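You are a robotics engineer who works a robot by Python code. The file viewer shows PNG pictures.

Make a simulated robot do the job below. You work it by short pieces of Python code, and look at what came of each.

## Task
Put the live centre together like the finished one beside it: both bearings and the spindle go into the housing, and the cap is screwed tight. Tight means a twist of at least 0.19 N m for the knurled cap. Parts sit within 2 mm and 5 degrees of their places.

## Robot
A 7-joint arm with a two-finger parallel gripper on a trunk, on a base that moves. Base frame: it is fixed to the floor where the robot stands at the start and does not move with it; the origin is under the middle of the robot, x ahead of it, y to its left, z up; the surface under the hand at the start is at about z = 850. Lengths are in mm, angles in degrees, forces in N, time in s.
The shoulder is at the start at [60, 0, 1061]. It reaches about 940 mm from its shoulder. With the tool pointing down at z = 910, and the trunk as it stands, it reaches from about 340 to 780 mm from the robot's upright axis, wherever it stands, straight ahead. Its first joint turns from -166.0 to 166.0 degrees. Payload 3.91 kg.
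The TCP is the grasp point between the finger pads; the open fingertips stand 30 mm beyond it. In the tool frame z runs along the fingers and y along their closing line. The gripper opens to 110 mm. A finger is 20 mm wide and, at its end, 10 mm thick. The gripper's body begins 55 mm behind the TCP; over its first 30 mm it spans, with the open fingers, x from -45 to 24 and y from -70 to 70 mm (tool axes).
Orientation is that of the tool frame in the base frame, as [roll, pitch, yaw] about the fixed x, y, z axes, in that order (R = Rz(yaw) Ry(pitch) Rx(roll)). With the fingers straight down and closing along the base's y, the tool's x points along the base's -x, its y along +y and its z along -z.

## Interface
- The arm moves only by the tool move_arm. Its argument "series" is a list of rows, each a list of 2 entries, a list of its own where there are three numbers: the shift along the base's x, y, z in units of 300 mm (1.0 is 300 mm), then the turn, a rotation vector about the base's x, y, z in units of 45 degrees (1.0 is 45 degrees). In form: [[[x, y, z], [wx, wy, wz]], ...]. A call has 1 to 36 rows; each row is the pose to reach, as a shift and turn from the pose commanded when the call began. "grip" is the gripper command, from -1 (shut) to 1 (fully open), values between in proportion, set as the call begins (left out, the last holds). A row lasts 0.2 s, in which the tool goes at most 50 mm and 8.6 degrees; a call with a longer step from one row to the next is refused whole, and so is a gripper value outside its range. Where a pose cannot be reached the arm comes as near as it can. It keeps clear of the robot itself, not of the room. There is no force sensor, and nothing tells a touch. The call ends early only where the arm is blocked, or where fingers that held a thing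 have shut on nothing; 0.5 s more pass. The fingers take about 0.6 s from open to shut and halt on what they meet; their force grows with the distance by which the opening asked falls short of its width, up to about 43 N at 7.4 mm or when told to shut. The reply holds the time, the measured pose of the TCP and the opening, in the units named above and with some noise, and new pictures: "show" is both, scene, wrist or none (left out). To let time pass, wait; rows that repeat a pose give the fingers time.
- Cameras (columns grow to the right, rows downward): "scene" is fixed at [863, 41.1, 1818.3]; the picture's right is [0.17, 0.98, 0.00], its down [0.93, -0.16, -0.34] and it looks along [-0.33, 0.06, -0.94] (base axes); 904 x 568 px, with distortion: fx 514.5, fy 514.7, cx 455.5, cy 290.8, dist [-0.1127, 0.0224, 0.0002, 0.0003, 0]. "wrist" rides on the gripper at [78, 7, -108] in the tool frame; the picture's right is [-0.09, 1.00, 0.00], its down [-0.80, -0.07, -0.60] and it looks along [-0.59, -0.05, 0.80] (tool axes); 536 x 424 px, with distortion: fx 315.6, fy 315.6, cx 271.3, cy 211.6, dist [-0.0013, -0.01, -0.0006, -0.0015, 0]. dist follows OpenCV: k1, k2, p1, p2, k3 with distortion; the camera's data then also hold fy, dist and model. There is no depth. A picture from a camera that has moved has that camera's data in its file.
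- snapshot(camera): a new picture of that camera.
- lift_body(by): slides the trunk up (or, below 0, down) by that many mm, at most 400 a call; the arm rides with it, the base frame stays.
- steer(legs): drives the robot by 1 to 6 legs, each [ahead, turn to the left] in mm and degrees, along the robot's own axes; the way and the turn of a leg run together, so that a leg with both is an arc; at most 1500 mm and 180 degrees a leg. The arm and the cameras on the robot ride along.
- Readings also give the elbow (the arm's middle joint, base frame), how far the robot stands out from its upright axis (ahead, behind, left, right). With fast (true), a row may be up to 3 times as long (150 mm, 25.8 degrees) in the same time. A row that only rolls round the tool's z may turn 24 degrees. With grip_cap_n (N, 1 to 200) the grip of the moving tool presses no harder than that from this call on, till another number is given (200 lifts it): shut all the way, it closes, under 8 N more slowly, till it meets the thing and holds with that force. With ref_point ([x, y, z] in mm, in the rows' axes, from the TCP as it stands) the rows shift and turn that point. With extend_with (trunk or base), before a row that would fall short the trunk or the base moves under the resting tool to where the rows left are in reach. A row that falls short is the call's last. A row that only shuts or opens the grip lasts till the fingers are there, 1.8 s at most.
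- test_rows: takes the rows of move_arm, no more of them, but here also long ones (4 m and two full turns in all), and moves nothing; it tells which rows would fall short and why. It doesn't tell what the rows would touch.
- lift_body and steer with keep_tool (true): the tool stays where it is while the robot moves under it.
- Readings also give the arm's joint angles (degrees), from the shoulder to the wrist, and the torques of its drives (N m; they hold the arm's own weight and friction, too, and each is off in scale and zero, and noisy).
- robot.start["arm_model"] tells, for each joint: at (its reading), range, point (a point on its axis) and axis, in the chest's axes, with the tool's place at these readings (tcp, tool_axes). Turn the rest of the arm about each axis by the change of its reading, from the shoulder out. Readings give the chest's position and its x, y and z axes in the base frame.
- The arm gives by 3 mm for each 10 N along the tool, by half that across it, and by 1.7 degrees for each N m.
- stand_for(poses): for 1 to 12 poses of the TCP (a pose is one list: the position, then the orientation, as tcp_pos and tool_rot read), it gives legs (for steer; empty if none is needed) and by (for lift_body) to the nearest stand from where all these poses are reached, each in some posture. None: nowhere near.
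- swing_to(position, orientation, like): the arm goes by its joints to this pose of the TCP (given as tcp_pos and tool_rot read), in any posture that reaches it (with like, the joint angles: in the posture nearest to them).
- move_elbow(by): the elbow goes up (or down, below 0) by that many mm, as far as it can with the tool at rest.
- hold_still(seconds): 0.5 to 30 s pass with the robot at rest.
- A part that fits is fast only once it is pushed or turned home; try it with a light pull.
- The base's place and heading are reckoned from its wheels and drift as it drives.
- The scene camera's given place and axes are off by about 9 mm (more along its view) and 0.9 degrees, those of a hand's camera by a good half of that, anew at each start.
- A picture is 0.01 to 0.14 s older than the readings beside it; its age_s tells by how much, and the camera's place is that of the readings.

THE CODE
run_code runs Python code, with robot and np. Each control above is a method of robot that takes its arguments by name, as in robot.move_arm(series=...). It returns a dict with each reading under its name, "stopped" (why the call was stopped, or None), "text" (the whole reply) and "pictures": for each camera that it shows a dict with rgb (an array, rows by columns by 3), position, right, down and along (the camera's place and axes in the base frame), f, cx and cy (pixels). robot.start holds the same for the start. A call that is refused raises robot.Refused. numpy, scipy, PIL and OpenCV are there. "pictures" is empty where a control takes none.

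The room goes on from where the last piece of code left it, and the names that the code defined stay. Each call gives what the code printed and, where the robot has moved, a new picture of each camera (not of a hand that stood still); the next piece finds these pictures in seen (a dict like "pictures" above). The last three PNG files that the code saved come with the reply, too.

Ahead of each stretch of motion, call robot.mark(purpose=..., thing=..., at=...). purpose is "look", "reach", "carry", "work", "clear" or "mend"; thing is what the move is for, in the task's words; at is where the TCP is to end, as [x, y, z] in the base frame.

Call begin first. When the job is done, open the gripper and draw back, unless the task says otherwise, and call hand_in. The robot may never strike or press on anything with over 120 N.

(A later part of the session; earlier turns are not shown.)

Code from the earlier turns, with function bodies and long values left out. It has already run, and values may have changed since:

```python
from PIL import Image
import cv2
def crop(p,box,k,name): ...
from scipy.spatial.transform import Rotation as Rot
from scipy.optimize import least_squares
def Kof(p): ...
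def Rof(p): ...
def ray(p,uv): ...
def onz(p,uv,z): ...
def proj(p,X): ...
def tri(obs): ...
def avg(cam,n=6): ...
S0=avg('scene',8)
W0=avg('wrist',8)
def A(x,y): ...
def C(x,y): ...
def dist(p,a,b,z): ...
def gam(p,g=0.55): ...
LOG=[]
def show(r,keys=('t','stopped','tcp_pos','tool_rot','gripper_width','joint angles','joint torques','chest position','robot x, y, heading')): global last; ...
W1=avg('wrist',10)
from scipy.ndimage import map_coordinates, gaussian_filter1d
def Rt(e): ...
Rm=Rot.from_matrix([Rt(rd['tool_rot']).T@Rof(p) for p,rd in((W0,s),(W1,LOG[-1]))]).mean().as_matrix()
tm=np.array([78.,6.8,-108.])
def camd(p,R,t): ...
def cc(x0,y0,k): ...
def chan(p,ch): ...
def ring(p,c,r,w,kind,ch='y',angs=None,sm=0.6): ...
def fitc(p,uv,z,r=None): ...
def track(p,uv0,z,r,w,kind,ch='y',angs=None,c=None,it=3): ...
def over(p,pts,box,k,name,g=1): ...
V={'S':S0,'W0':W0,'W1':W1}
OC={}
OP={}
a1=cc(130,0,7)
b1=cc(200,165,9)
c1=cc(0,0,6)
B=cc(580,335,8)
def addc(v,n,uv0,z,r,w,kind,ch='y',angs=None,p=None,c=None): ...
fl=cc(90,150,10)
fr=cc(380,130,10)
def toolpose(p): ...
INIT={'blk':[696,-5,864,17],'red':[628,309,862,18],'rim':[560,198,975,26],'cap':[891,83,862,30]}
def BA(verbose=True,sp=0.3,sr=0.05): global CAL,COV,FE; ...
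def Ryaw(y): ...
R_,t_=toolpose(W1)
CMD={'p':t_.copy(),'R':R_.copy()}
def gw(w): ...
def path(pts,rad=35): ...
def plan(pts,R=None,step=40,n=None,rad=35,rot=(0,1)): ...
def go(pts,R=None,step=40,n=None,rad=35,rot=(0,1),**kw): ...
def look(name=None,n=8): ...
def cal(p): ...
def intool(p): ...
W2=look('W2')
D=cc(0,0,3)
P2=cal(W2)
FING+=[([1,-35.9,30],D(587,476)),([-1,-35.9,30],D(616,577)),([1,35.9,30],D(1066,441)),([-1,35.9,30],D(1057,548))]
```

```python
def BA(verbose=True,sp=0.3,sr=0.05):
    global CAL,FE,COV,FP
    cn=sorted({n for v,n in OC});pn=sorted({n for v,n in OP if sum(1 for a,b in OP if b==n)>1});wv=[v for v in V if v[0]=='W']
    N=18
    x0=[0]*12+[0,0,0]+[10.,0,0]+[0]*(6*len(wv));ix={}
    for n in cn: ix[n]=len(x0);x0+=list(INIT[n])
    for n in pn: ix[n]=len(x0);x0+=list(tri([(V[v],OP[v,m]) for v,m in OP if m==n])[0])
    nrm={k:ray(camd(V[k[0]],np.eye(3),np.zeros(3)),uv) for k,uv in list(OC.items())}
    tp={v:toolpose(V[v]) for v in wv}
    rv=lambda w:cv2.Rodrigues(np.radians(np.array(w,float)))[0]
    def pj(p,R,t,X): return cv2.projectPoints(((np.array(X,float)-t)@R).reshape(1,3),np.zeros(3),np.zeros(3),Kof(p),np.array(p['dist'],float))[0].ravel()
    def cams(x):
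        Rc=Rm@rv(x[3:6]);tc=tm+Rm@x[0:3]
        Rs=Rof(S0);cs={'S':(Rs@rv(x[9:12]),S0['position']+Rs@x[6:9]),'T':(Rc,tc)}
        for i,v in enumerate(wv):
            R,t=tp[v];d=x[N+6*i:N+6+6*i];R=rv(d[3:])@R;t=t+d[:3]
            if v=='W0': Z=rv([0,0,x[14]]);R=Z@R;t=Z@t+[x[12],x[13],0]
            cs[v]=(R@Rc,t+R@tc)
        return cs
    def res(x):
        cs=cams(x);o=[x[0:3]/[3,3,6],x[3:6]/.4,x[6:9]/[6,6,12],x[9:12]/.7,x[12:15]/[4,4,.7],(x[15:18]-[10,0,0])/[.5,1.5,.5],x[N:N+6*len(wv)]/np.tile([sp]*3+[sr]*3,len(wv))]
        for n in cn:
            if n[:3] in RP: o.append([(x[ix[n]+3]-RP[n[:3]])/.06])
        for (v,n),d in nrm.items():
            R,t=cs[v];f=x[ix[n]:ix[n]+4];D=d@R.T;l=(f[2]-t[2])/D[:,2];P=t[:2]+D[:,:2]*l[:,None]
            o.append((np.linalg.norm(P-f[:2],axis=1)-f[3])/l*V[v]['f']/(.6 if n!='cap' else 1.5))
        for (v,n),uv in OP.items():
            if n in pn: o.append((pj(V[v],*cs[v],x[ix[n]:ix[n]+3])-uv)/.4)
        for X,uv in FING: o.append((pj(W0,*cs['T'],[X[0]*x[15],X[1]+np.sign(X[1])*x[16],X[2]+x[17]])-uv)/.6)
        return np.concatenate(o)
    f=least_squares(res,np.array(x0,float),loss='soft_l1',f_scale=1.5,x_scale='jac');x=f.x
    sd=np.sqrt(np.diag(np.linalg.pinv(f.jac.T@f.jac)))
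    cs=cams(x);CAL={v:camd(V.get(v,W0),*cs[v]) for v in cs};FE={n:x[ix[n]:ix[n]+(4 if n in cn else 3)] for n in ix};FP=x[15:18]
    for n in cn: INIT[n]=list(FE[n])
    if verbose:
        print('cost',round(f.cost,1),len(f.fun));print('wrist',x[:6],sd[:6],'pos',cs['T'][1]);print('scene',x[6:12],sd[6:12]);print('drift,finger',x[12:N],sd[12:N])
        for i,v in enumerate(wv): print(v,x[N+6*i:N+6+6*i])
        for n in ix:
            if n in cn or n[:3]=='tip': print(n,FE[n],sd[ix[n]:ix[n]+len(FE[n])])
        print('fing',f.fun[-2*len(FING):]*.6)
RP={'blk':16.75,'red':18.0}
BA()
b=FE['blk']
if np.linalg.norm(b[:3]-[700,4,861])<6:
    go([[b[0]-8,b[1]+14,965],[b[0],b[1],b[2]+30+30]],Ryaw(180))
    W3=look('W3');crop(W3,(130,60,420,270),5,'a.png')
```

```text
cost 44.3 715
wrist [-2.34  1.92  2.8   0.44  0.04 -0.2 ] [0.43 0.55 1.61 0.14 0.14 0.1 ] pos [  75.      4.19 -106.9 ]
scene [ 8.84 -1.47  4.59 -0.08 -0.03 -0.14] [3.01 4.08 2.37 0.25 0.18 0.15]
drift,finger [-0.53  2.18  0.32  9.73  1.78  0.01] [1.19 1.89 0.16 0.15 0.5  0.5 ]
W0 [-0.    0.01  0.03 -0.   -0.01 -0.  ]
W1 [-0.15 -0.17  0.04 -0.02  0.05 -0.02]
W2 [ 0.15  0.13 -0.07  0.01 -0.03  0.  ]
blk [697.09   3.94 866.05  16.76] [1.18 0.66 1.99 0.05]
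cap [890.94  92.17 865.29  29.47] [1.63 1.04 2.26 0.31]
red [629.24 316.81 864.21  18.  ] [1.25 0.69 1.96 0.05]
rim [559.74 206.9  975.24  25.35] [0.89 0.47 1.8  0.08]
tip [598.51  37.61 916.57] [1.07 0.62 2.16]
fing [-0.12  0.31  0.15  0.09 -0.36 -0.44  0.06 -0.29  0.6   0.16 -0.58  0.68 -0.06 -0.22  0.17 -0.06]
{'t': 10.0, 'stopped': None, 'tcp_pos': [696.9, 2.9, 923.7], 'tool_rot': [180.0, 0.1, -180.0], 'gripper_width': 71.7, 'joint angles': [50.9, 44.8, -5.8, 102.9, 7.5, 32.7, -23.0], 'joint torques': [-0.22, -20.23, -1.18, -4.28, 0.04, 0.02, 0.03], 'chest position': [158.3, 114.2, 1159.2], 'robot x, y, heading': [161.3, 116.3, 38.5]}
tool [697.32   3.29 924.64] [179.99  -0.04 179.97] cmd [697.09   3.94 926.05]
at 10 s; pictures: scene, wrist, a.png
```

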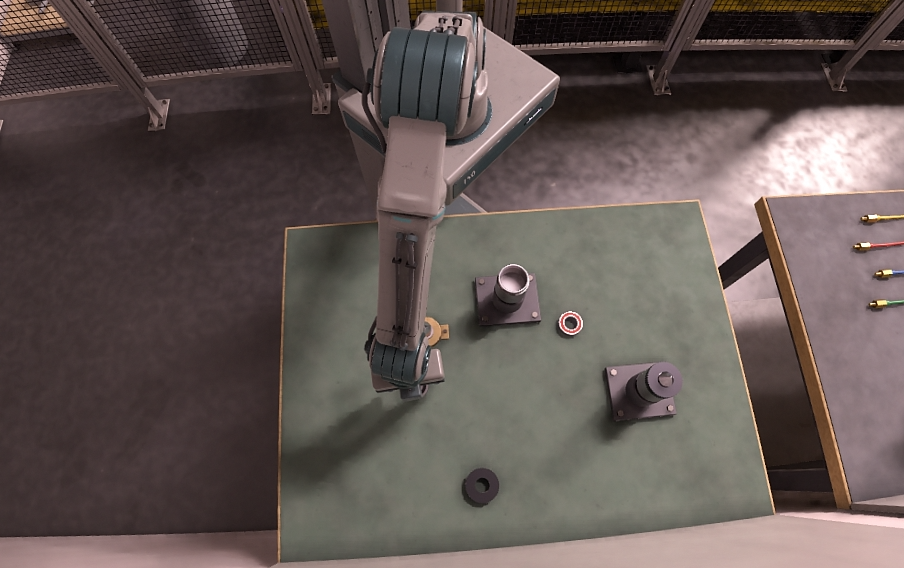

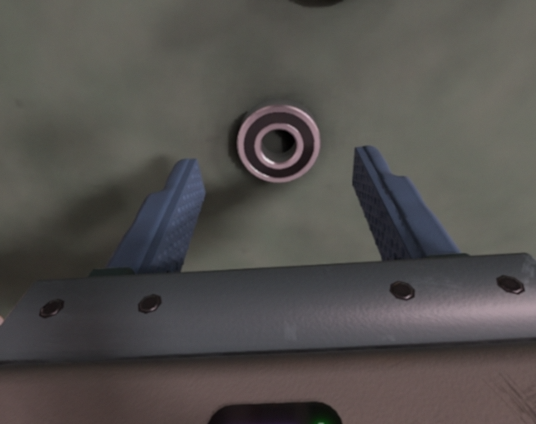

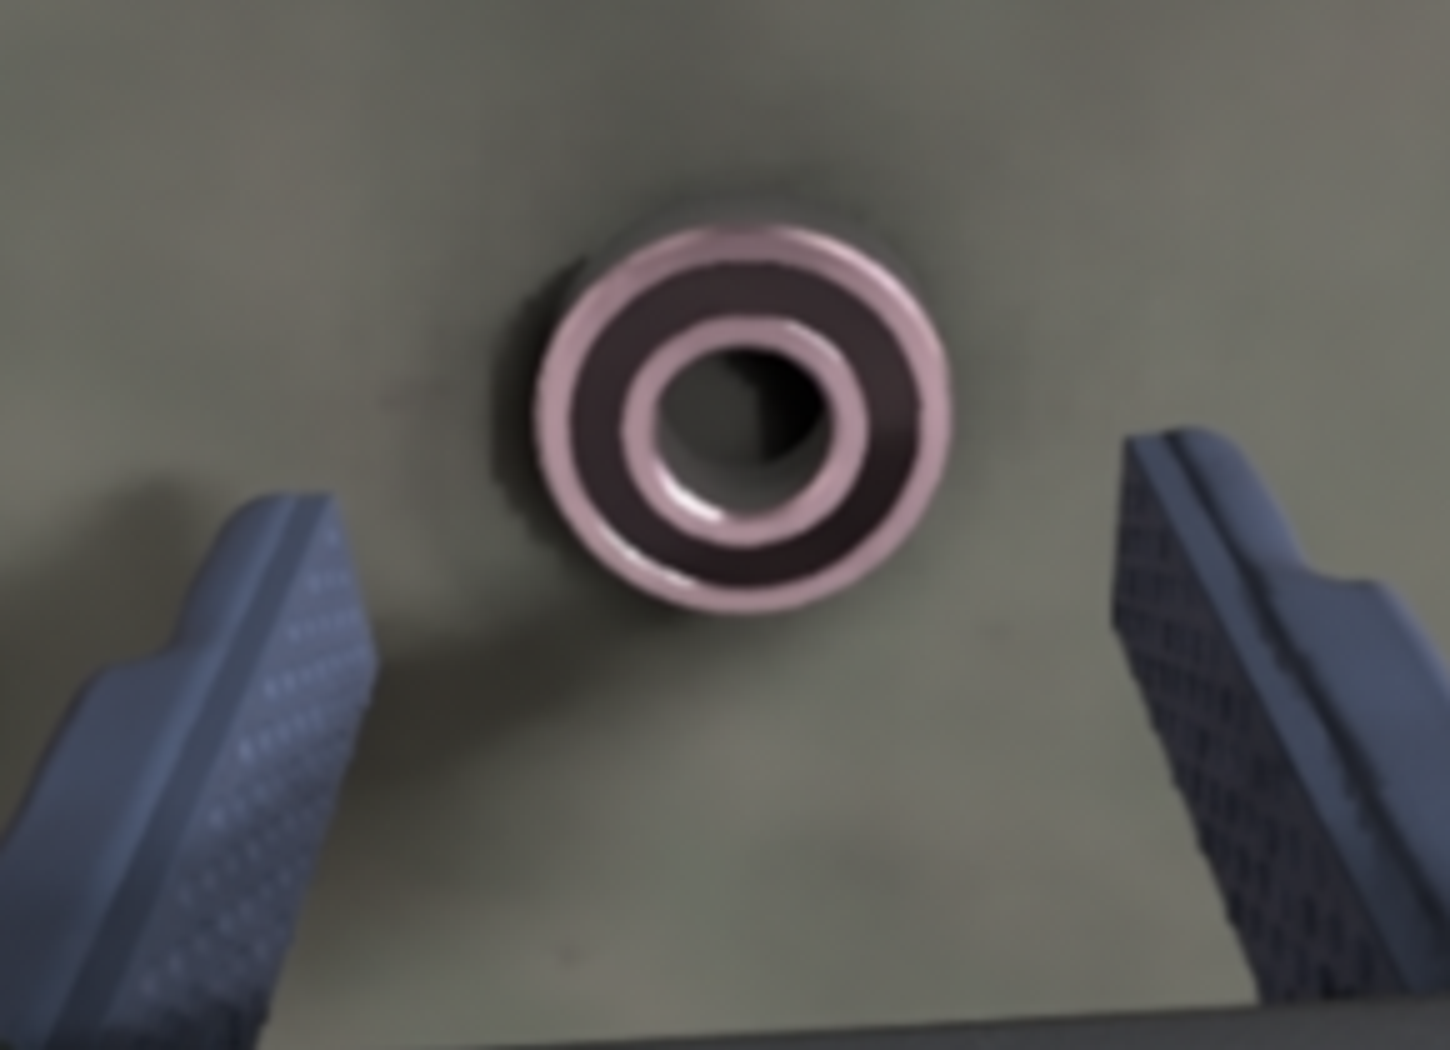

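```python
def ring2(p,c,r,hw,ch='g',angs=None,dark=True,w=1.5):
    out=[]
    if angs is None: angs=np.arange(0,360,7.5)
    for a in angs:
        u=ring(p,c,r-hw,w,'down' if dark else 'up',ch,[a]);v=ring(p,c,r+hw,w,'up' if dark else 'down',ch,[a])
        if len(u) and len(v): out.append(proj(p,(onz(p,u,c[2])+onz(p,v,c[2]))/2)[0])
    return np.array(out)
def track2(p,c,r,hw,ch='g',angs=None,dark=True,w=1.5):
    for i in range(3):
        uv=ring2(p,c,r,hw,ch,angs,dark,w);c,r,e=fitc(p,uv,c[2])
    print('ring',c,round(r,2),round(e,3),len(uv));return uv,c,r
def edgeline(p,a,b,w=3,ch='rb',n=15):
    I=chan(p,ch);a=np.array(a,float);b=np.array(b,float);d=(b-a)/np.linalg.norm(b-a);nn=np.array([-d[1],d[0]]);ts=np.linspace(-w,w,121);o=[]
    for u in np.linspace(0,1,n):
        uv=a+(b-a)*u+ts[:,None]*nn
        f=np.abs(np.gradient(gaussian_filter1d(map_coordinates(I,[uv[:,1],uv[:,0]],order=1),12,mode='nearest')));o.append(uv[np.argmax(f)])
    o=np.array(o);l=cv2.fitLine(o.astype(np.float32),cv2.DIST_HUBER,0.3,.01,.01).ravel()
    return np.cross([l[2],l[3],1],[l[2]+l[0],l[3]+l[1],1])
def corners(p,width,ch='r'):
    T=intool(p);o=[]
    for sg in(-1,1):
        y=sg*(width/2+FP[1]);h=FP[0]
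        q=lambda x,dy,z:proj(T,[x,y+sg*dy,z])[0]
        l1=edgeline(p,q(h-1.5,0,30),q(-h+1.5,0,30),ch=ch);l2=edgeline(p,q(h,1,30),q(h,3,30),ch=ch);l3=edgeline(p,q(-h,0,28),q(-h,0,10),ch=ch)
        for k,l in((1,l2),(-1,l3)):
            x=np.cross(l1,l);o.append(([k,sg*width/2,30],x[:2]/x[2]))
    return o
for p,w in((W1,110),(W2,71.7),(W3,71.7)): print([u for X,u in corners(p,w)])
FING=corners(W1,110)+corners(W2,71.7)
P3=cal(W3)
uv,c,r=track2(P3,onz(P3,(278.5,145.5),866),16.75,3.4);OC['W3','blk']=uv
for rr,k in((23.5,'down'),(20.2,'up'),(13.3,'down'),(10,'up')): print(track(P3,None,866,rr,1.5,k,'r',c=c)[1:])
BA()
```

```text
[array([157.03, 161.18]), array([168.03, 195.3 ]), array([396.26, 143.68]), array([390.33, 180.06])]
[array([196.4 , 158.02]), array([204.93, 192.76]), array([354.35, 146.85]), array([351.56, 183.  ])]
[array([195.68, 157.87]), array([205.28, 192.94]), array([354.36, 146.83]), array([351.62, 183.07])]
ring [697.64   5.   866.  ] 16.83 0.079 48
(array([697.31,   4.86, 866.  ]), np.float64(23.359245165339576), np.float64(0.130518648614375))
(array([697.58,   4.99, 866.  ]), np.float64(19.790350484043085), np.float64(0.10797388458684054))
(array([697.73,   4.99, 866.  ]), np.float64(13.878790717400195), np.float64(0.07966710273292676))
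(array([697.3 ,   4.87, 866.  ]), np.float64(10.172765433860398), np.float64(0.1114469777402487))
cost 46.0 769
wrist [-2.44  1.68  3.86  0.44  0.1  -0.26] [0.34 0.49 1.43 0.11 0.11 0.08] pos [  74.58    4.05 -105.9 ]
scene [ 9.24 -1.23  6.48 -0.11 -0.01 -0.22] [3.   3.82 1.72 0.23 0.18 0.12]
drift,finger [ 0.31  2.06  0.37  9.76  1.29 -0.  ] [1.04 1.91 0.15 0.14 0.43 0.5 ]
W0 [ 0.    0.01 -0.02 -0.   -0.01 -0.  ]
W1 [-0.15 -0.22  0.04 -0.02  0.05 -0.02]
W2 [ 0.25  0.44  0.03  0.02 -0.04  0.01]
W3 [-0.08 -0.15 -0.05 -0.    0.    0.  ]
blk [697.64   4.84 865.76  16.75] [0.83 0.33 1.55 0.05]
cap [891.06  93.18 864.98  29.42] [1.25 0.76 1.86 0.31]
red [629.44 317.16 863.7   17.99] [1.08 0.53 1.81 0.05]
rim [560.17 207.21 974.59  25.32] [0.77 0.41 1.64 0.08]
tip [599.18  38.21 916.05] [0.88 0.52 1.92]
fing [-0.12  0.1   0.12  0.13 -0.07 -0.19 -0.03  0.03  0.05  0.32  0.    0.14 -0.   -0.25 -0.03 -0.23]
at 10 s; pictures: none, as the robot has not moved
```

```python
def circ(c,r,n=48):
    a=np.linspace(0,2*np.pi,n,endpoint=False);return np.c_[c[0]+r*np.cos(a),c[1]+r*np.sin(a),np.full(n,c[2])]
P2=CAL['W2'];h=FE['rim']
print('rim in',track(P2,None,h[2],24.3,.9,'up','y',c=h[:3])[1:],'out',track(P2,None,h[2],26.4,.9,'down','y',c=h[:3])[1:])
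E=cc(300,0,9)
def zcyl(p,uv,c,r,far=True):
    d=ray(p,uv)[0];o=p['position'][:2]-np.array(c[:2]);a=d[:2]@d[:2];bq=o@d[:2];cq=o@o-r*r;t=(-bq+(1 if far else -1)*np.sqrt(bq*bq-a*cq))/a;return round(p['position'][2]+t*d[2],1)
print('floor',[zcyl(P2,E(*q),h,24.2) for q in((890,380),(830,580),(700,700))],'step',[zcyl(P2,E(*q),h,24.2) for q in((1008,380),(950,600))])
R_,t_=toolpose(W3);b=FE['blk']
tg=np.array([b[0]-.1,b[1]+.1,b[2]-7+30])
go([CMD['p']+tg-t_],n=5)
W4=look('W4');P4=cal(W4)
uv,c,r=track2(P4,b[:3],16.75,3.0);OC['W4','blk']=uv
BA();R_,t_=toolpose(W4);print('in tool',R_.T@(FE['blk'][:3]-t_))
crop(W4,(130,90,420,270),5,'a.png')
```

```text
rim in (array([560.24, 207.  , 974.59]), np.float64(24.51185954304635), np.float64(0.08865141042007174)) out (array([560.32, 207.13, 974.59]), np.float64(26.33966027446452), np.float64(0.09016015629967633))
floor [np.float64(938.2), np.float64(941.3), np.float64(941.3)] step [np.float64(963.7), np.float64(963.9)]
{'t': 11.4, 'stopped': None, 'tcp_pos': [696.3, 5.1, 889.1], 'tool_rot': [180.0, 0.1, -180.0], 'gripper_width': 71.7, 'joint angles': [51.2, 48.8, -5.2, 102.6, 8.0, 29.0, -23.3], 'joint torques': [-0.01, -20.87, -0.9, -3.61, 0.0, -0.12, -0.02], 'chest position': [158.2, 114.3, 1159.2], 'robot x, y, heading': [161.4, 116.3, 38.5]}
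tool [696.68   4.67 889.37] [ 179.95   -0.02 -179.94] cmd [697.31   5.59 890.17]
ring [698.35   5.15 865.76] 16.69 0.076 48
cost 50.7 823
wrist [-2.5   1.57  3.95  0.4   0.12 -0.28] [0.32 0.48 1.43 0.1  0.1  0.08] pos [  74.62    3.99 -105.76]
scene [ 9.38 -1.31  6.07 -0.13 -0.02 -0.26] [3.   3.79 1.63 0.23 0.18 0.12]
drift,finger [ 0.28  2.17  0.35  9.76  1.26 -0.01] [1.01 1.92 0.15 0.14 0.43 0.5 ]
W0 [ 0.    0.01 -0.05 -0.   -0.   -0.  ]
W1 [-0.16 -0.22  0.06 -0.03  0.05 -0.01]
W2 [ 0.35  0.53  0.03  0.02 -0.04  0.01]
W3 [ 0.19 -0.03 -0.04 -0.   -0.   -0.  ]
W4 [-0.41 -0.16 -0.01 -0.    0.01 -0.  ]
blk [698.11   4.97 865.43  16.75] [0.79 0.24 1.46 0.05]
cap [891.58  93.49 864.79  29.44] [1.2  0.69 1.78 0.31]
red [629.67 317.39 863.6   17.99] [1.05 0.48 1.8  0.05]
rim [560.37 207.34 974.44  25.33] [0.76 0.39 1.62 0.07]
tip [599.51  38.32 915.76] [0.87 0.5  1.88]
fing [-0.13  0.06  0.1   0.09 -0.04 -0.15 -0.03  0.07  0.07  0.28  0.02  0.11  0.01 -0.23 -0.05 -0.2 ]
in tool [-1.44  0.27 23.94]
at 11 s; pictures: scene, wrist, a.png
```

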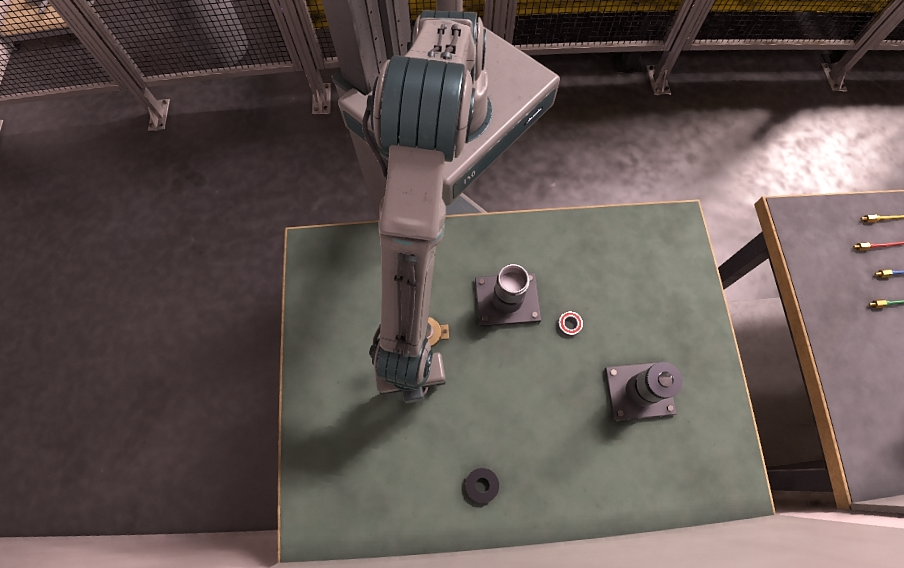

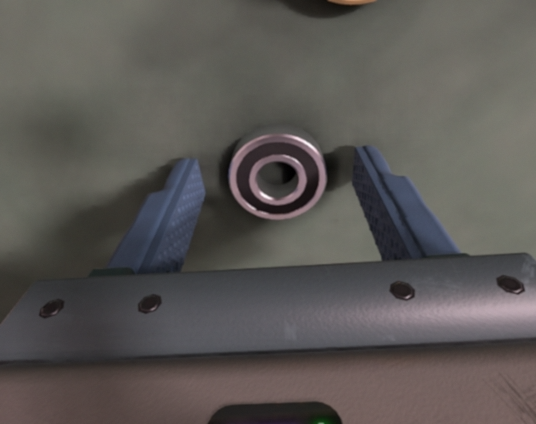

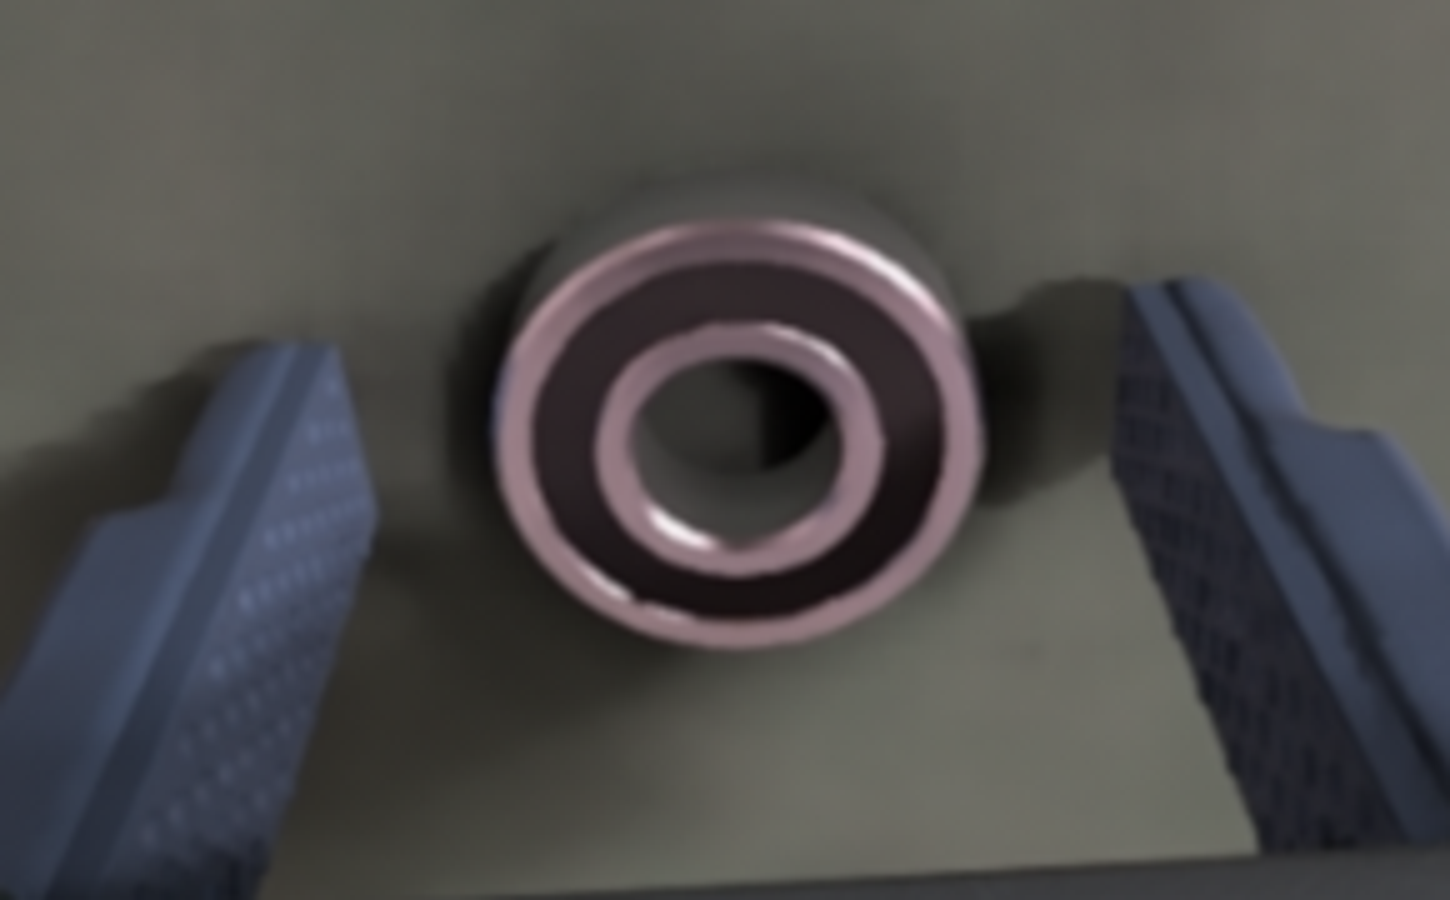

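```python
go([CMD['p']+[1.0,0,-1.3]],n=5,grip=-1,grip_cap_n=25)
G1=look();T=intool(G1)
def fit3(p,uvs,rs,c0,tilt=False,dz=None):
    """concentric circles of known radii, in p's frame; returns centre (and tilt)"""
    ds=[ray(p,uv) for uv in uvs];o=np.array(p['position']);dz=dz or [0]*len(rs)
    def res(x):
        n=np.array([x[3],x[4],1.]) if tilt else np.array([0,0,1.]);n/=np.linalg.norm(n);out=[]
        for d,r,z in zip(ds,rs,dz):
            c=x[:3]+n*z;P=o+d*(((c-o)@n)/(d@n))[:,None];out.append(np.linalg.norm(P-c,axis=1)-r)
        return np.concatenate(out)
    f=least_squares(res,list(c0)+([0,0] if tilt else []),loss='soft_l1',f_scale=.15)
    return f.x[:3],np.degrees(f.x[3:]),np.median(np.abs(f.fun))
uv,c,r=track2(T,np.array([-.5,0,22.6]),16.75,3.0)
print(fit3(T,[uv],[16.75],c),fit3(T,[uv],[16.75],c,True))
print('W4',fit3(intool(W4),[OC['W4','blk']],[16.75],c),fit3(intool(W4),[OC['W4','blk']],[16.75],c,True))
over(G1,[uv,proj(T,[[a*FP[0],b*(last['gripper_width']/2+FP[1]),30] for a in(-1,1) for b in(-1,1)])],(180,100,380,260),7,'a.png')
```

```text
{'t': 13.4, 'stopped': None, 'tcp_pos': [697.1, 4.7, 889.5], 'tool_rot': [179.9, 0.1, -180.0], 'gripper_width': 46.2, 'joint angles': [51.2, 49.0, -5.1, 102.1, 8.0, 29.3, -23.2], 'joint torques': [-0.11, -19.55, -0.51, -3.84, 0.1, -0.31, -0.02], 'chest position': [157.7, 114.4, 1159.3], 'robot x, y, heading': [161.3, 116.3, 38.5]}
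tool [697.81   5.75 888.83] [179.9   -0.05 179.97] cmd [698.31   5.59 888.87]
ring [-0.97  0.13 22.6 ] 16.61 0.076 48
(array([-1.59,  0.1 , 23.65]), array([], dtype=float64), np.float64(0.07659616716139261)) (array([-2.01,  0.07, 24.46]), array([-1.24, -0.07]), np.float64(0.053994725907624996))
W4 (array([-1.97,  0.44, 24.1 ]), array([], dtype=float64), np.float64(0.08019434892594468)) (array([-2.32,  0.4 , 24.76]), array([-1.  ,  0.17]), np.float64(0.055260757742194855))
at 13 s; pictures: scene, wrist, a.png
```

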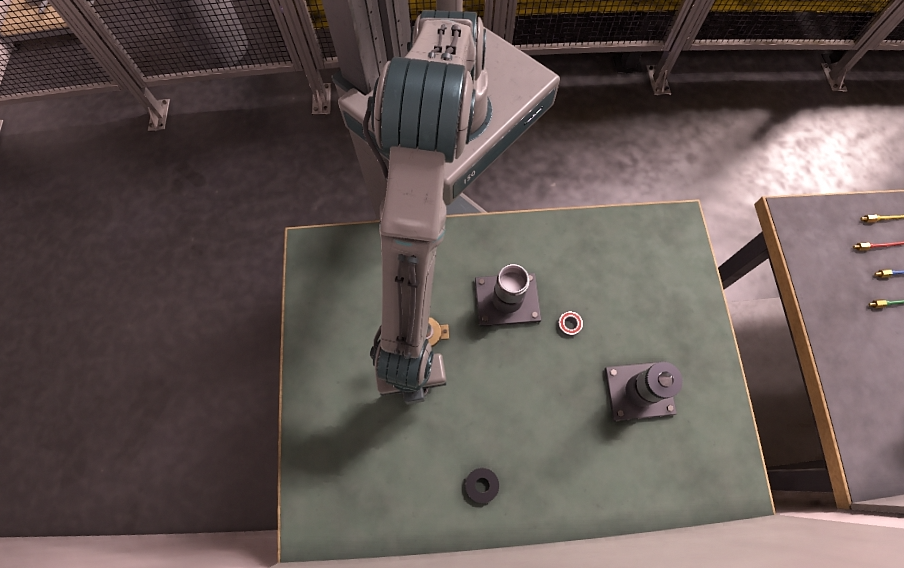

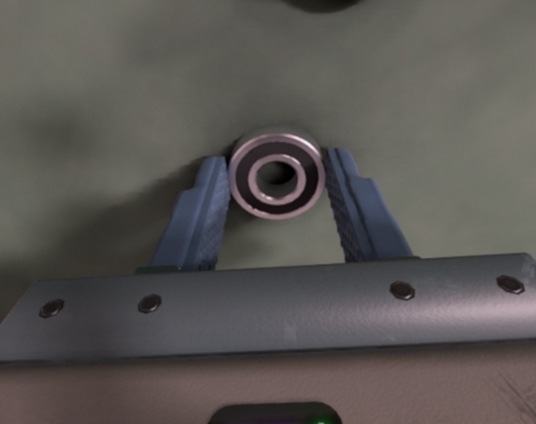

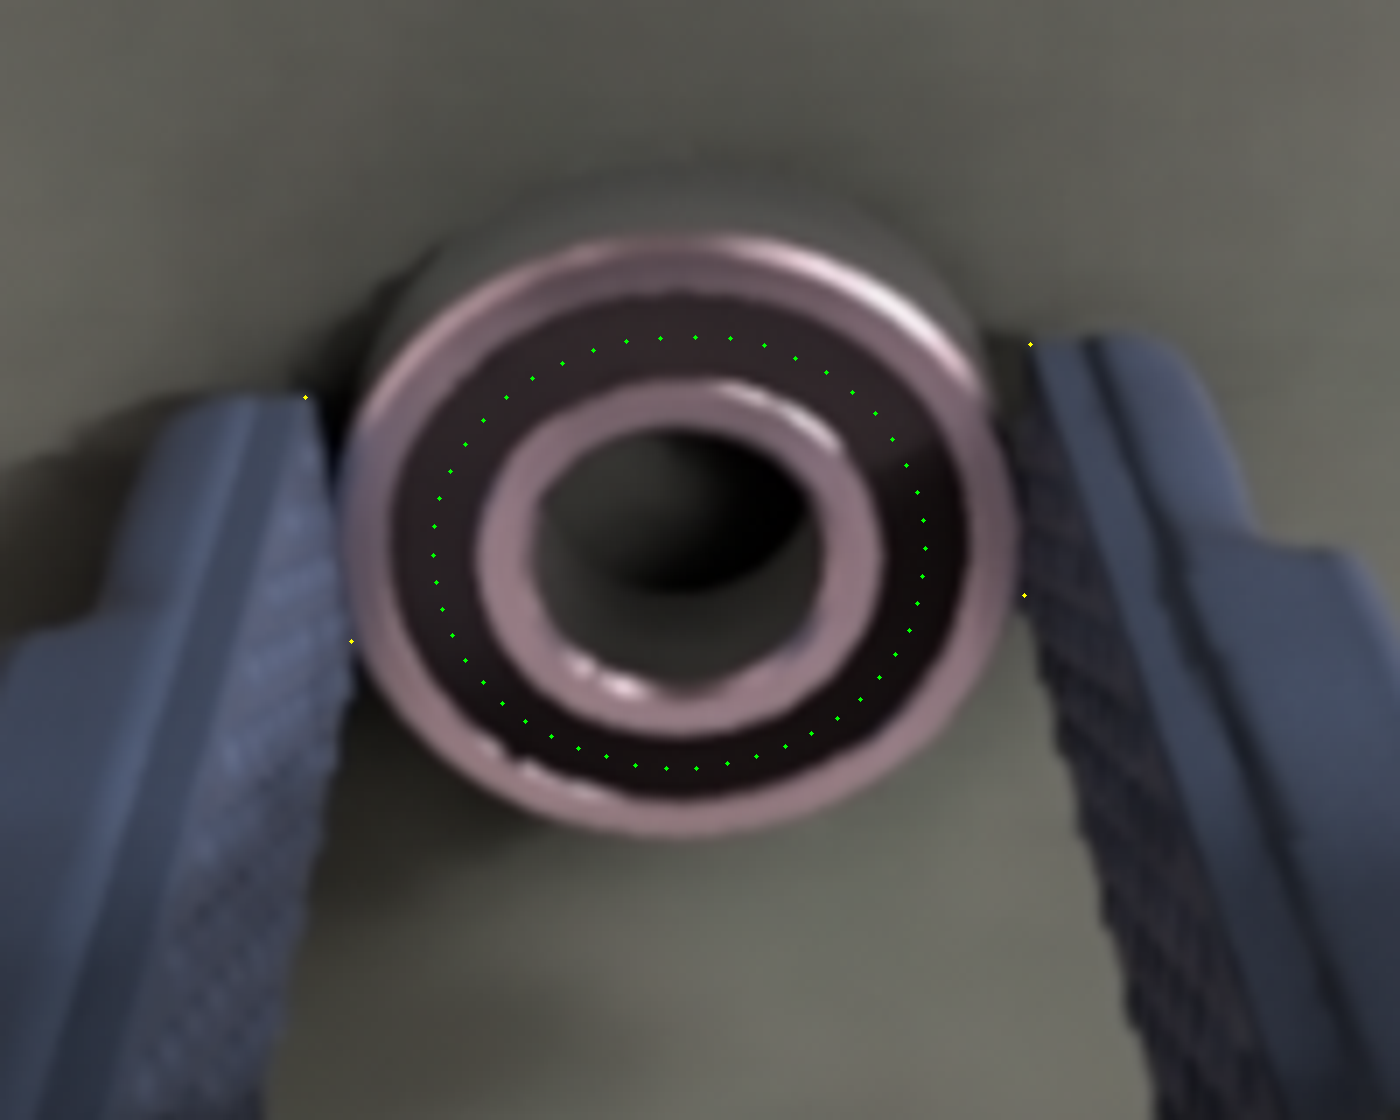

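```python
h=FE['rim']
robot.mark(purpose="carry",thing="small-bore bearing into the housing",at=[h[0]-1.5,h[1],h[2]+31])
go([CMD['p']+[0,0,130],[h[0]-1.5,h[1],1085],[h[0]-1.5,h[1],h[2]+58]],rad=70,step=38)
W5=look('W5');T=intool(W5);P5=cal(W5)
uv,c,r=track2(T,np.array([-1.5,0,23.6]),16.75,3.0)
print(fit3(T,[uv],[16.75],c),fit3(T,[uv],[16.75],c,True))
over(W5,[uv,proj(P5,circ(h,h[3]))],(180,70,380,240),7,'a.png')
```

```text
{'t': 17.0, 'stopped': None, 'tcp_pos': [558.8, 206.6, 1030.6], 'tool_rot': [179.9, 0.1, -180.0], 'gripper_width': 46.2, 'joint angles': [25.2, 16.2, -5.0, 132.4, 2.8, 31.6, 6.0], 'joint torques': [0.28, -13.24, -0.51, -4.23, 0.05, -0.03, -0.04], 'chest position': [158.2, 114.3, 1159.2], 'robot x, y, heading': [161.3, 116.3, 38.5]}
tool [ 559.27  206.03 1031.75] [179.88  -0.17 180.  ] cmd [ 558.87  207.34 1032.44]
ring [-1.64  0.08 23.6 ] 16.77 0.095 48
(array([-1.54,  0.09, 23.43]), array([], dtype=float64), np.float64(0.0956496817354715)) (array([-1.96,  0.07, 24.24]), array([-1.29, -0.29]), np.float64(0.06422515627146197))
at 17 s; pictures: scene, wrist, a.png
```

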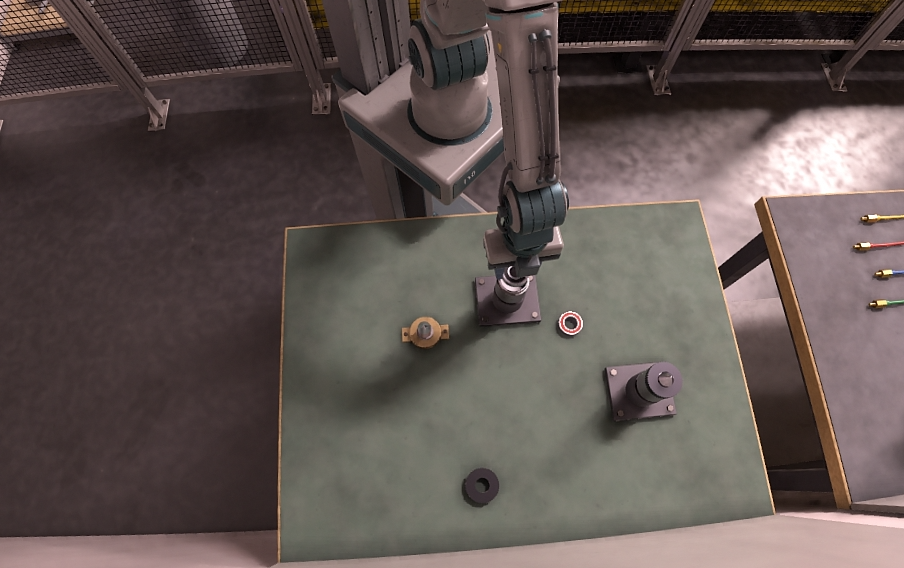

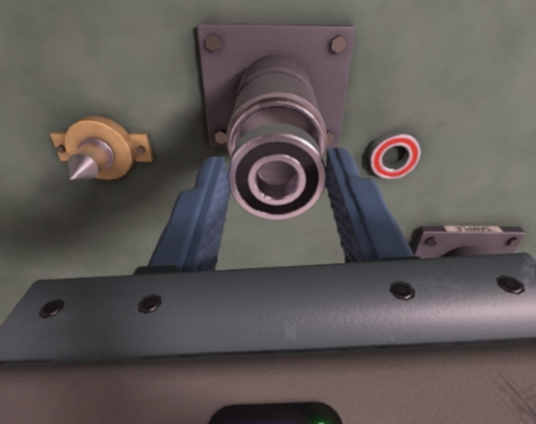

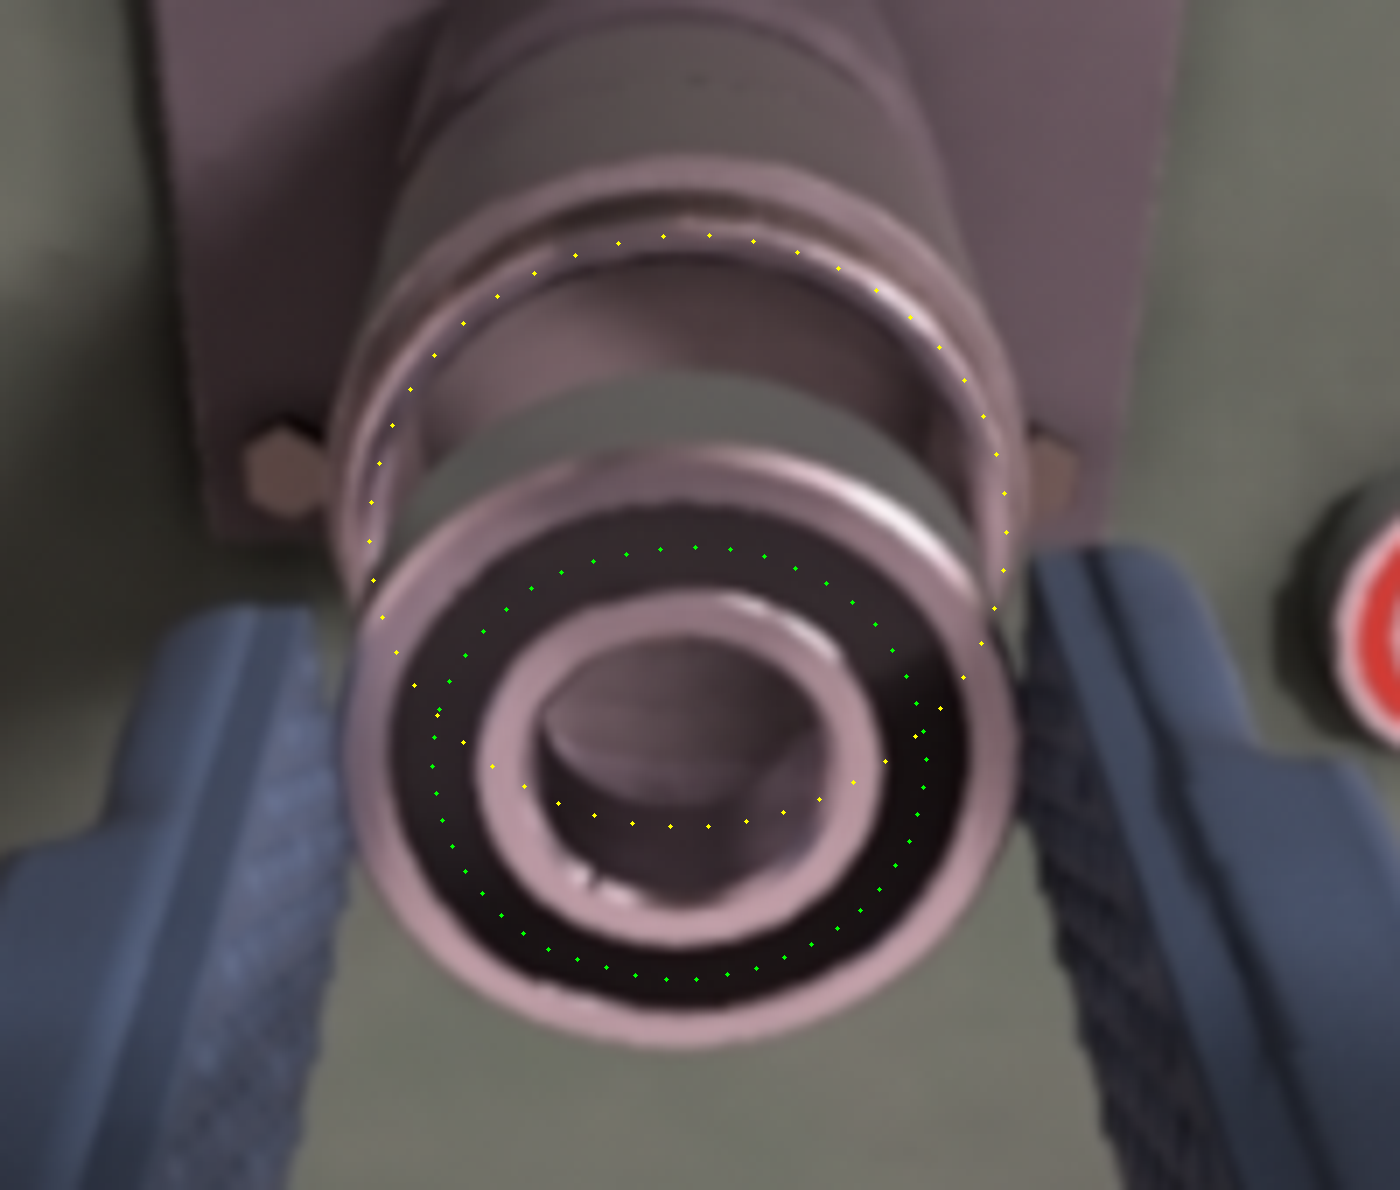

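```python
def blob(v,n,p,r,ch='rb',kind='abs',w=1.8):
    X=FE[n][:3];uv,c,rr,e=track(p,None,X[2],r,w,kind,ch,c=X);OP[v,n]=proj(p,c)[0];print(v,n,c-X,round(rr,2),round(e,2));return uv
pts=[]
for n in('b1','b2'): pts.append(blob('W5',n,P5,5.8,'rb','down'))
F=cc(180,70,7);OP['W5','b4']=F(288,474)
addc('W5','red',None,FE['red'][2],18,4,'min','g',p=P5,c=FE['red'][:3])
an=np.arange(105,256,5.)
ui=ring(P5,h[:3],24.3,1.0,'up','y',an)
print('rim inner free',fitc(P5,ui,h[2]),'fixed',fitc(P5,ui,h[2],24.4))
ub=ring(T,[-1.5,0.1,37.4],23.5,2,'up','rg',np.arange(-60,61,5.))
print('bearing bottom',fitc(T,ub,37.4),fitc(T,ub,37.0,23.5))
uf=ring(T,[-1.5,0.1,23.8],23.5,2,'down','rg',np.arange(125,236,5.))
print('bearing far top',fitc(T,uf,24.1),fitc(T,uf,24.1,23.5))
cs5=corners(W5,46.2);print(cs5)
over(W5,pts+[ui,ub,uf,[u for X,u in cs5]],(180,20,380,240),6,'a.png')
crop(W5,(40,105,165,195),10,'b.png')
crop(W5,(405,215,536,270),10,'c.png')
```

```text
W5 b1 [0.16 0.16 0.  ] 5.66 0.14
W5 b2 [ 0.08 -0.3   0.  ] 5.49 0.11
W5 red [629.53 317.13 863.6 ] 18.06 0.05 48
rim inner free (array([559.63, 207.63, 974.44]), np.float64(24.091744380755998), np.float64(0.1933224947269956)) fixed (array([560.02, 207.63, 974.44]), 24.4, np.float64(0.2457853439629929))
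bearing bottom (array([-2.77,  0.16, 37.4 ]), np.float64(24.12621505852341), np.float64(0.05387552322435951)) (array([-1.91,  0.14, 37.  ]), 23.5, np.float64(0.06557043206276347))
bearing far top (array([-2.13,  0.  , 24.1 ]), np.float64(22.91309050596933), np.float64(0.05225332958540818)) (array([-1.45, -0.01, 24.1 ]), 23.5, np.float64(0.05300619681508678))
[([1, -23.1, 30], array([220.49, 156.25])), ([-1, -23.1, 30], array([231.14, 186.61])), ([1, 23.1, 30], array([326.23, 148.81])), ([-1, 23.1, 30], array([324.59, 180.09]))]
at 17 s; pictures: a.png, b.png, c.png
```

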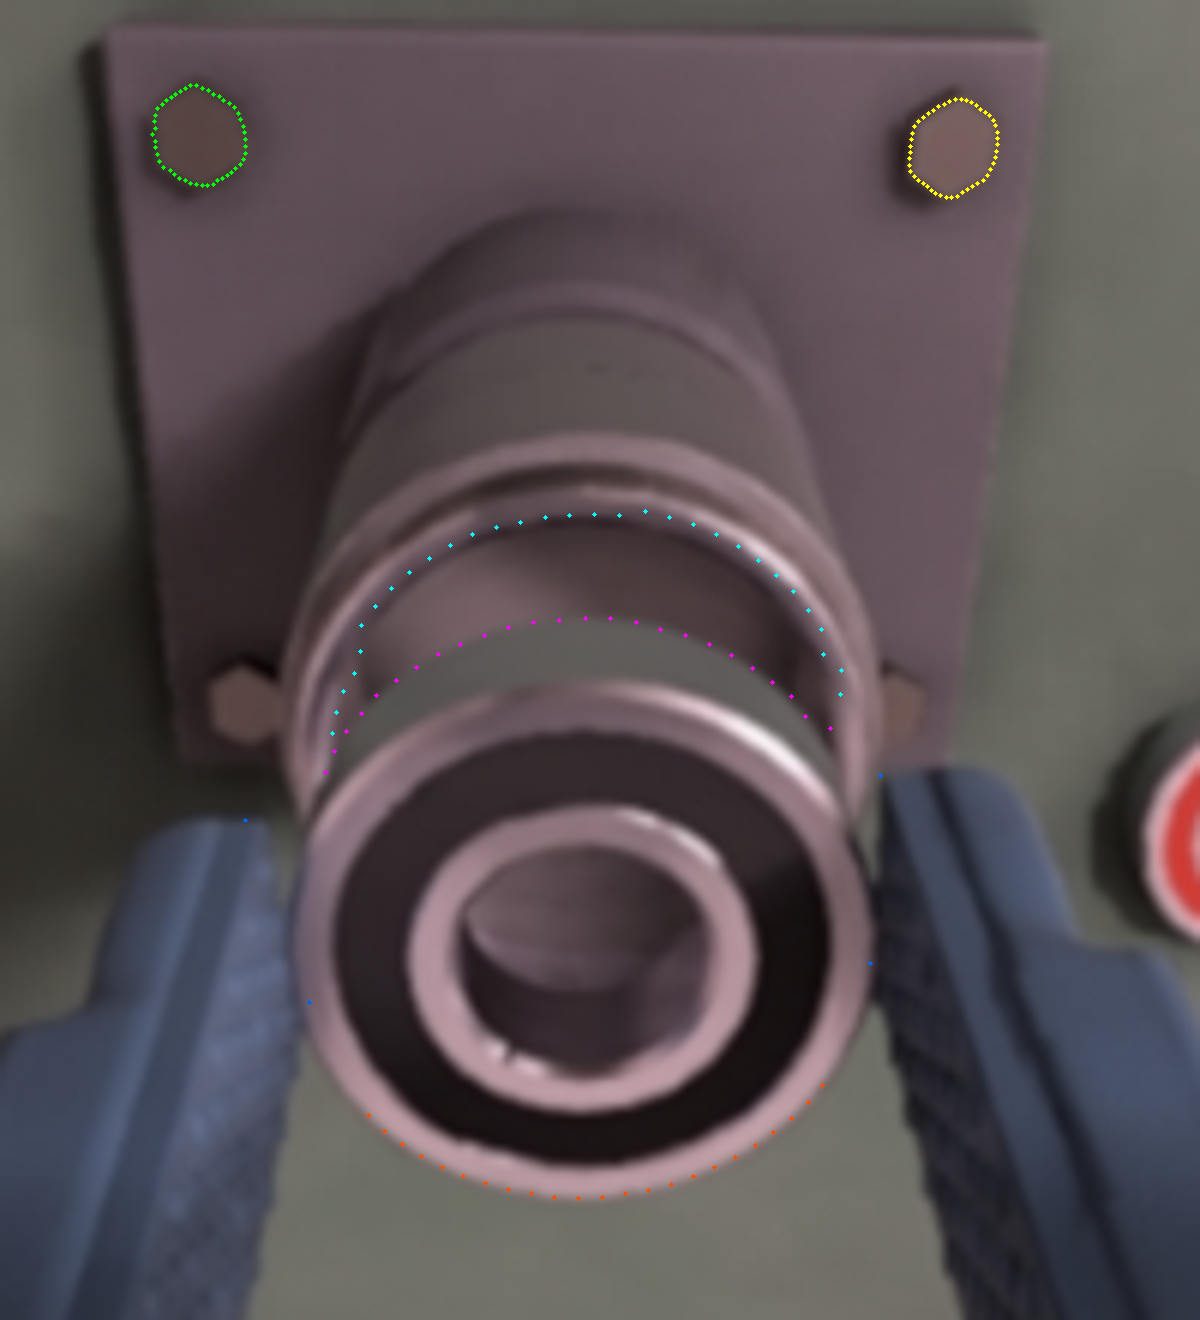

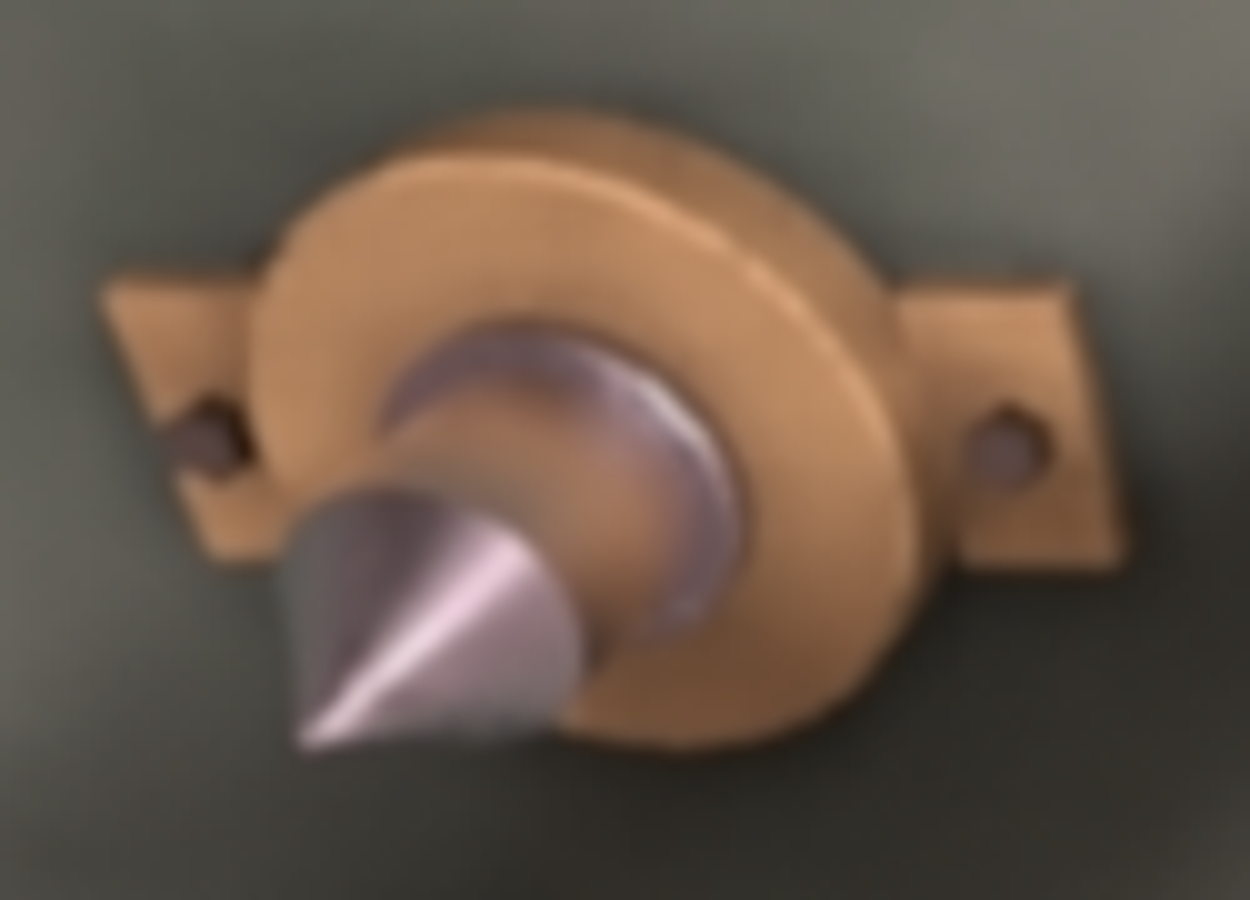

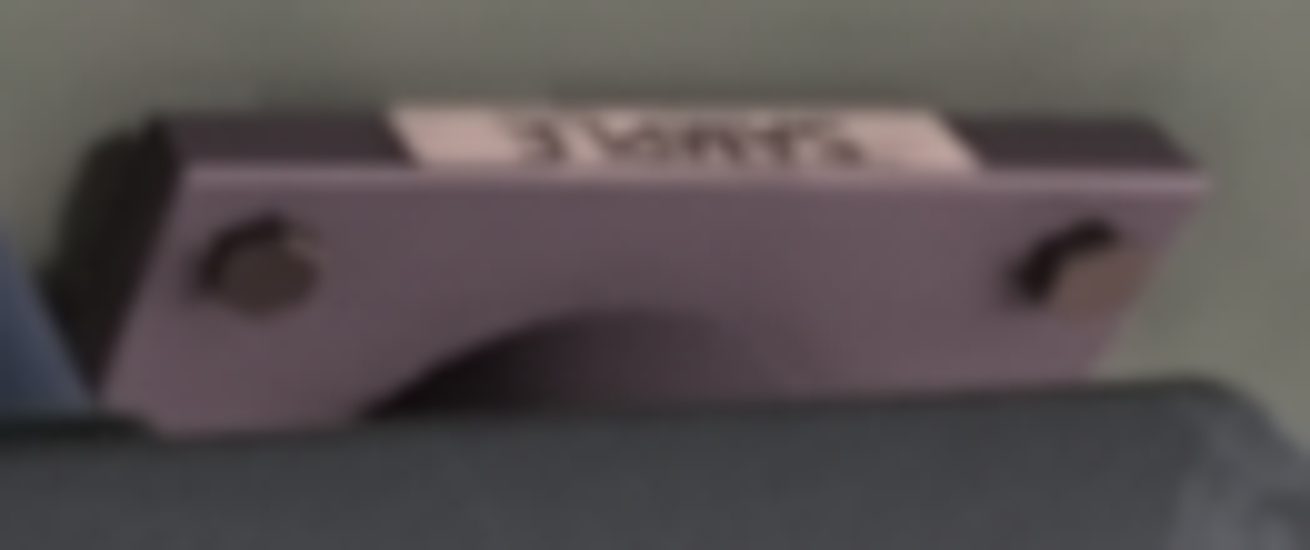

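```python
Gc=cc(40,105,10);Hc=cc(405,215,10)
OP['W5','sL']=Gc(197,445);OP['W5','sR']=Gc(1000,455);OP['W5','tip']=Gc(300,748);OP['W5','f1']=Hc(270,278)
BA();h=FE['rim'];P5=CAL['W5'];T=intool(W5)
print('bolt centre',np.mean([FE[n] for n in('b1','b2','b3','b4')],0))
def prof(p,c,z,angs,rs,ch='y'):
    I=chan(p,ch);o=[]
    for a in np.radians(angs):
        uv=proj(p,np.c_[c[0]+rs*np.cos(a),c[1]+rs*np.sin(a),np.full(len(rs),z)]);o.append(map_coordinates(I,[uv[:,1],uv[:,0]],order=1))
    return np.array(o)
def polar(p,c,z,r0,r1,name=None,a0=0,a1=360):
    rs=np.arange(r0,r1,.04);an=np.radians(np.linspace(a0,a1,1080));X=np.stack([c[0]+rs[:,None]*np.cos(an),c[1]+rs[:,None]*np.sin(an),np.full((len(rs),len(an)),z)],-1)
    uv=proj(p,X).reshape(len(rs),len(an),2).astype(np.float32);im=cv2.remap(gam(p,.8),uv[...,0],uv[...,1],cv2.INTER_CUBIC)
    for r in range(int(r0)+1,int(r1)):
        y=int((r-r0)/.04);im[y,::12]=(0,255,0);cv2.putText(im,str(r),(0,y),0,.4,(255,255,0))
    if name: Image.fromarray(im).save(name)
    return im
Image.fromarray(np.vstack([polar(P5,h,h[2],20,33),polar(CAL['W2'],h,h[2],20,33),polar(CAL['W1'],h,h[2],20,33)])).save('a.png')
uv,c,r=track2(T,np.array([-1.5,0,23.6]),16.75,3.0);cb=fit3(T,[uv],[16.75],c)[0]
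def tpose(P):
    R=Rof(P)@Rof(CAL['T']).T;return R,P['position']-R@CAL['T']['position']
R5,t5=tpose(P5);print('tool',t5,'bearing in tool',cb,'world',t5+R5@cb,'rim',h)
us=ring(P5,[h[0],h[1],964],29.5,1.5,'down','rg',np.arange(100,261,5.));print('shoulder',fitc(P5,us,964),fitc(P5,us,965))
```

```text
cost 55.3 891
wrist [-2.67  1.8   3.6   0.47  0.18 -0.31] [0.27 0.43 1.3  0.09 0.08 0.07] pos [  74.66    3.83 -106.18]
scene [ 9.15 -1.13  6.17 -0.09 -0.01 -0.3 ] [2.95 3.69 1.6  0.22 0.18 0.1 ]
drift,finger [ 0.82  1.73  0.36  9.78  1.37 -0.  ] [0.87 1.7  0.14 0.14 0.39 0.5 ]
W0 [ 0.    0.01 -0.03 -0.01 -0.01 -0.  ]
W1 [-0.16 -0.26  0.13 -0.03  0.04 -0.01]
W2 [ 0.36  0.44  0.15  0.01 -0.03  0.01]
W3 [ 0.14 -0.02 -0.04 -0.   -0.   -0.  ]
W4 [-0.5  -0.13  0.02 -0.    0.   -0.  ]
W5 [ 0.07  0.04 -0.24  0.02 -0.    0.  ]
blk [697.75   4.99 865.95  16.73] [0.7  0.24 1.31 0.05]
cap [891.05  93.62 865.01  29.43] [1.05 0.66 1.68 0.31]
red [629.07 317.27 863.94  18.  ] [0.82 0.38 1.56 0.05]
rim [560.03 207.13 974.97  25.33] [0.65 0.29 1.46 0.07]
tip [599.21  38.34 917.29] [0.75 0.48 1.5 ]
fing [-0.08 -0.02  0.1   0.05 -0.09 -0.07 -0.09  0.13  0.06  0.24 -0.05  0.09  0.08 -0.18 -0.01 -0.17]
bolt centre [559.97 206.62 868.58]
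ring [-1.65  0.07 23.6 ] 16.81 0.095 48
tool [ 559.34  206.07 1031.51] bearing in tool [-1.37  0.08 23.13] world [ 560.64  206.21 1008.38] rim [560.03 207.13 974.97  25.33]
shoulder (array([560.82, 206.76, 964.  ]), np.float64(29.26602111596661), np.float64(0.07750876427713393)) (array([560.38, 206.77, 965.  ]), np.float64(29.097482048862428), np.float64(0.07694535835339522))
at 17 s; pictures: a.png
```

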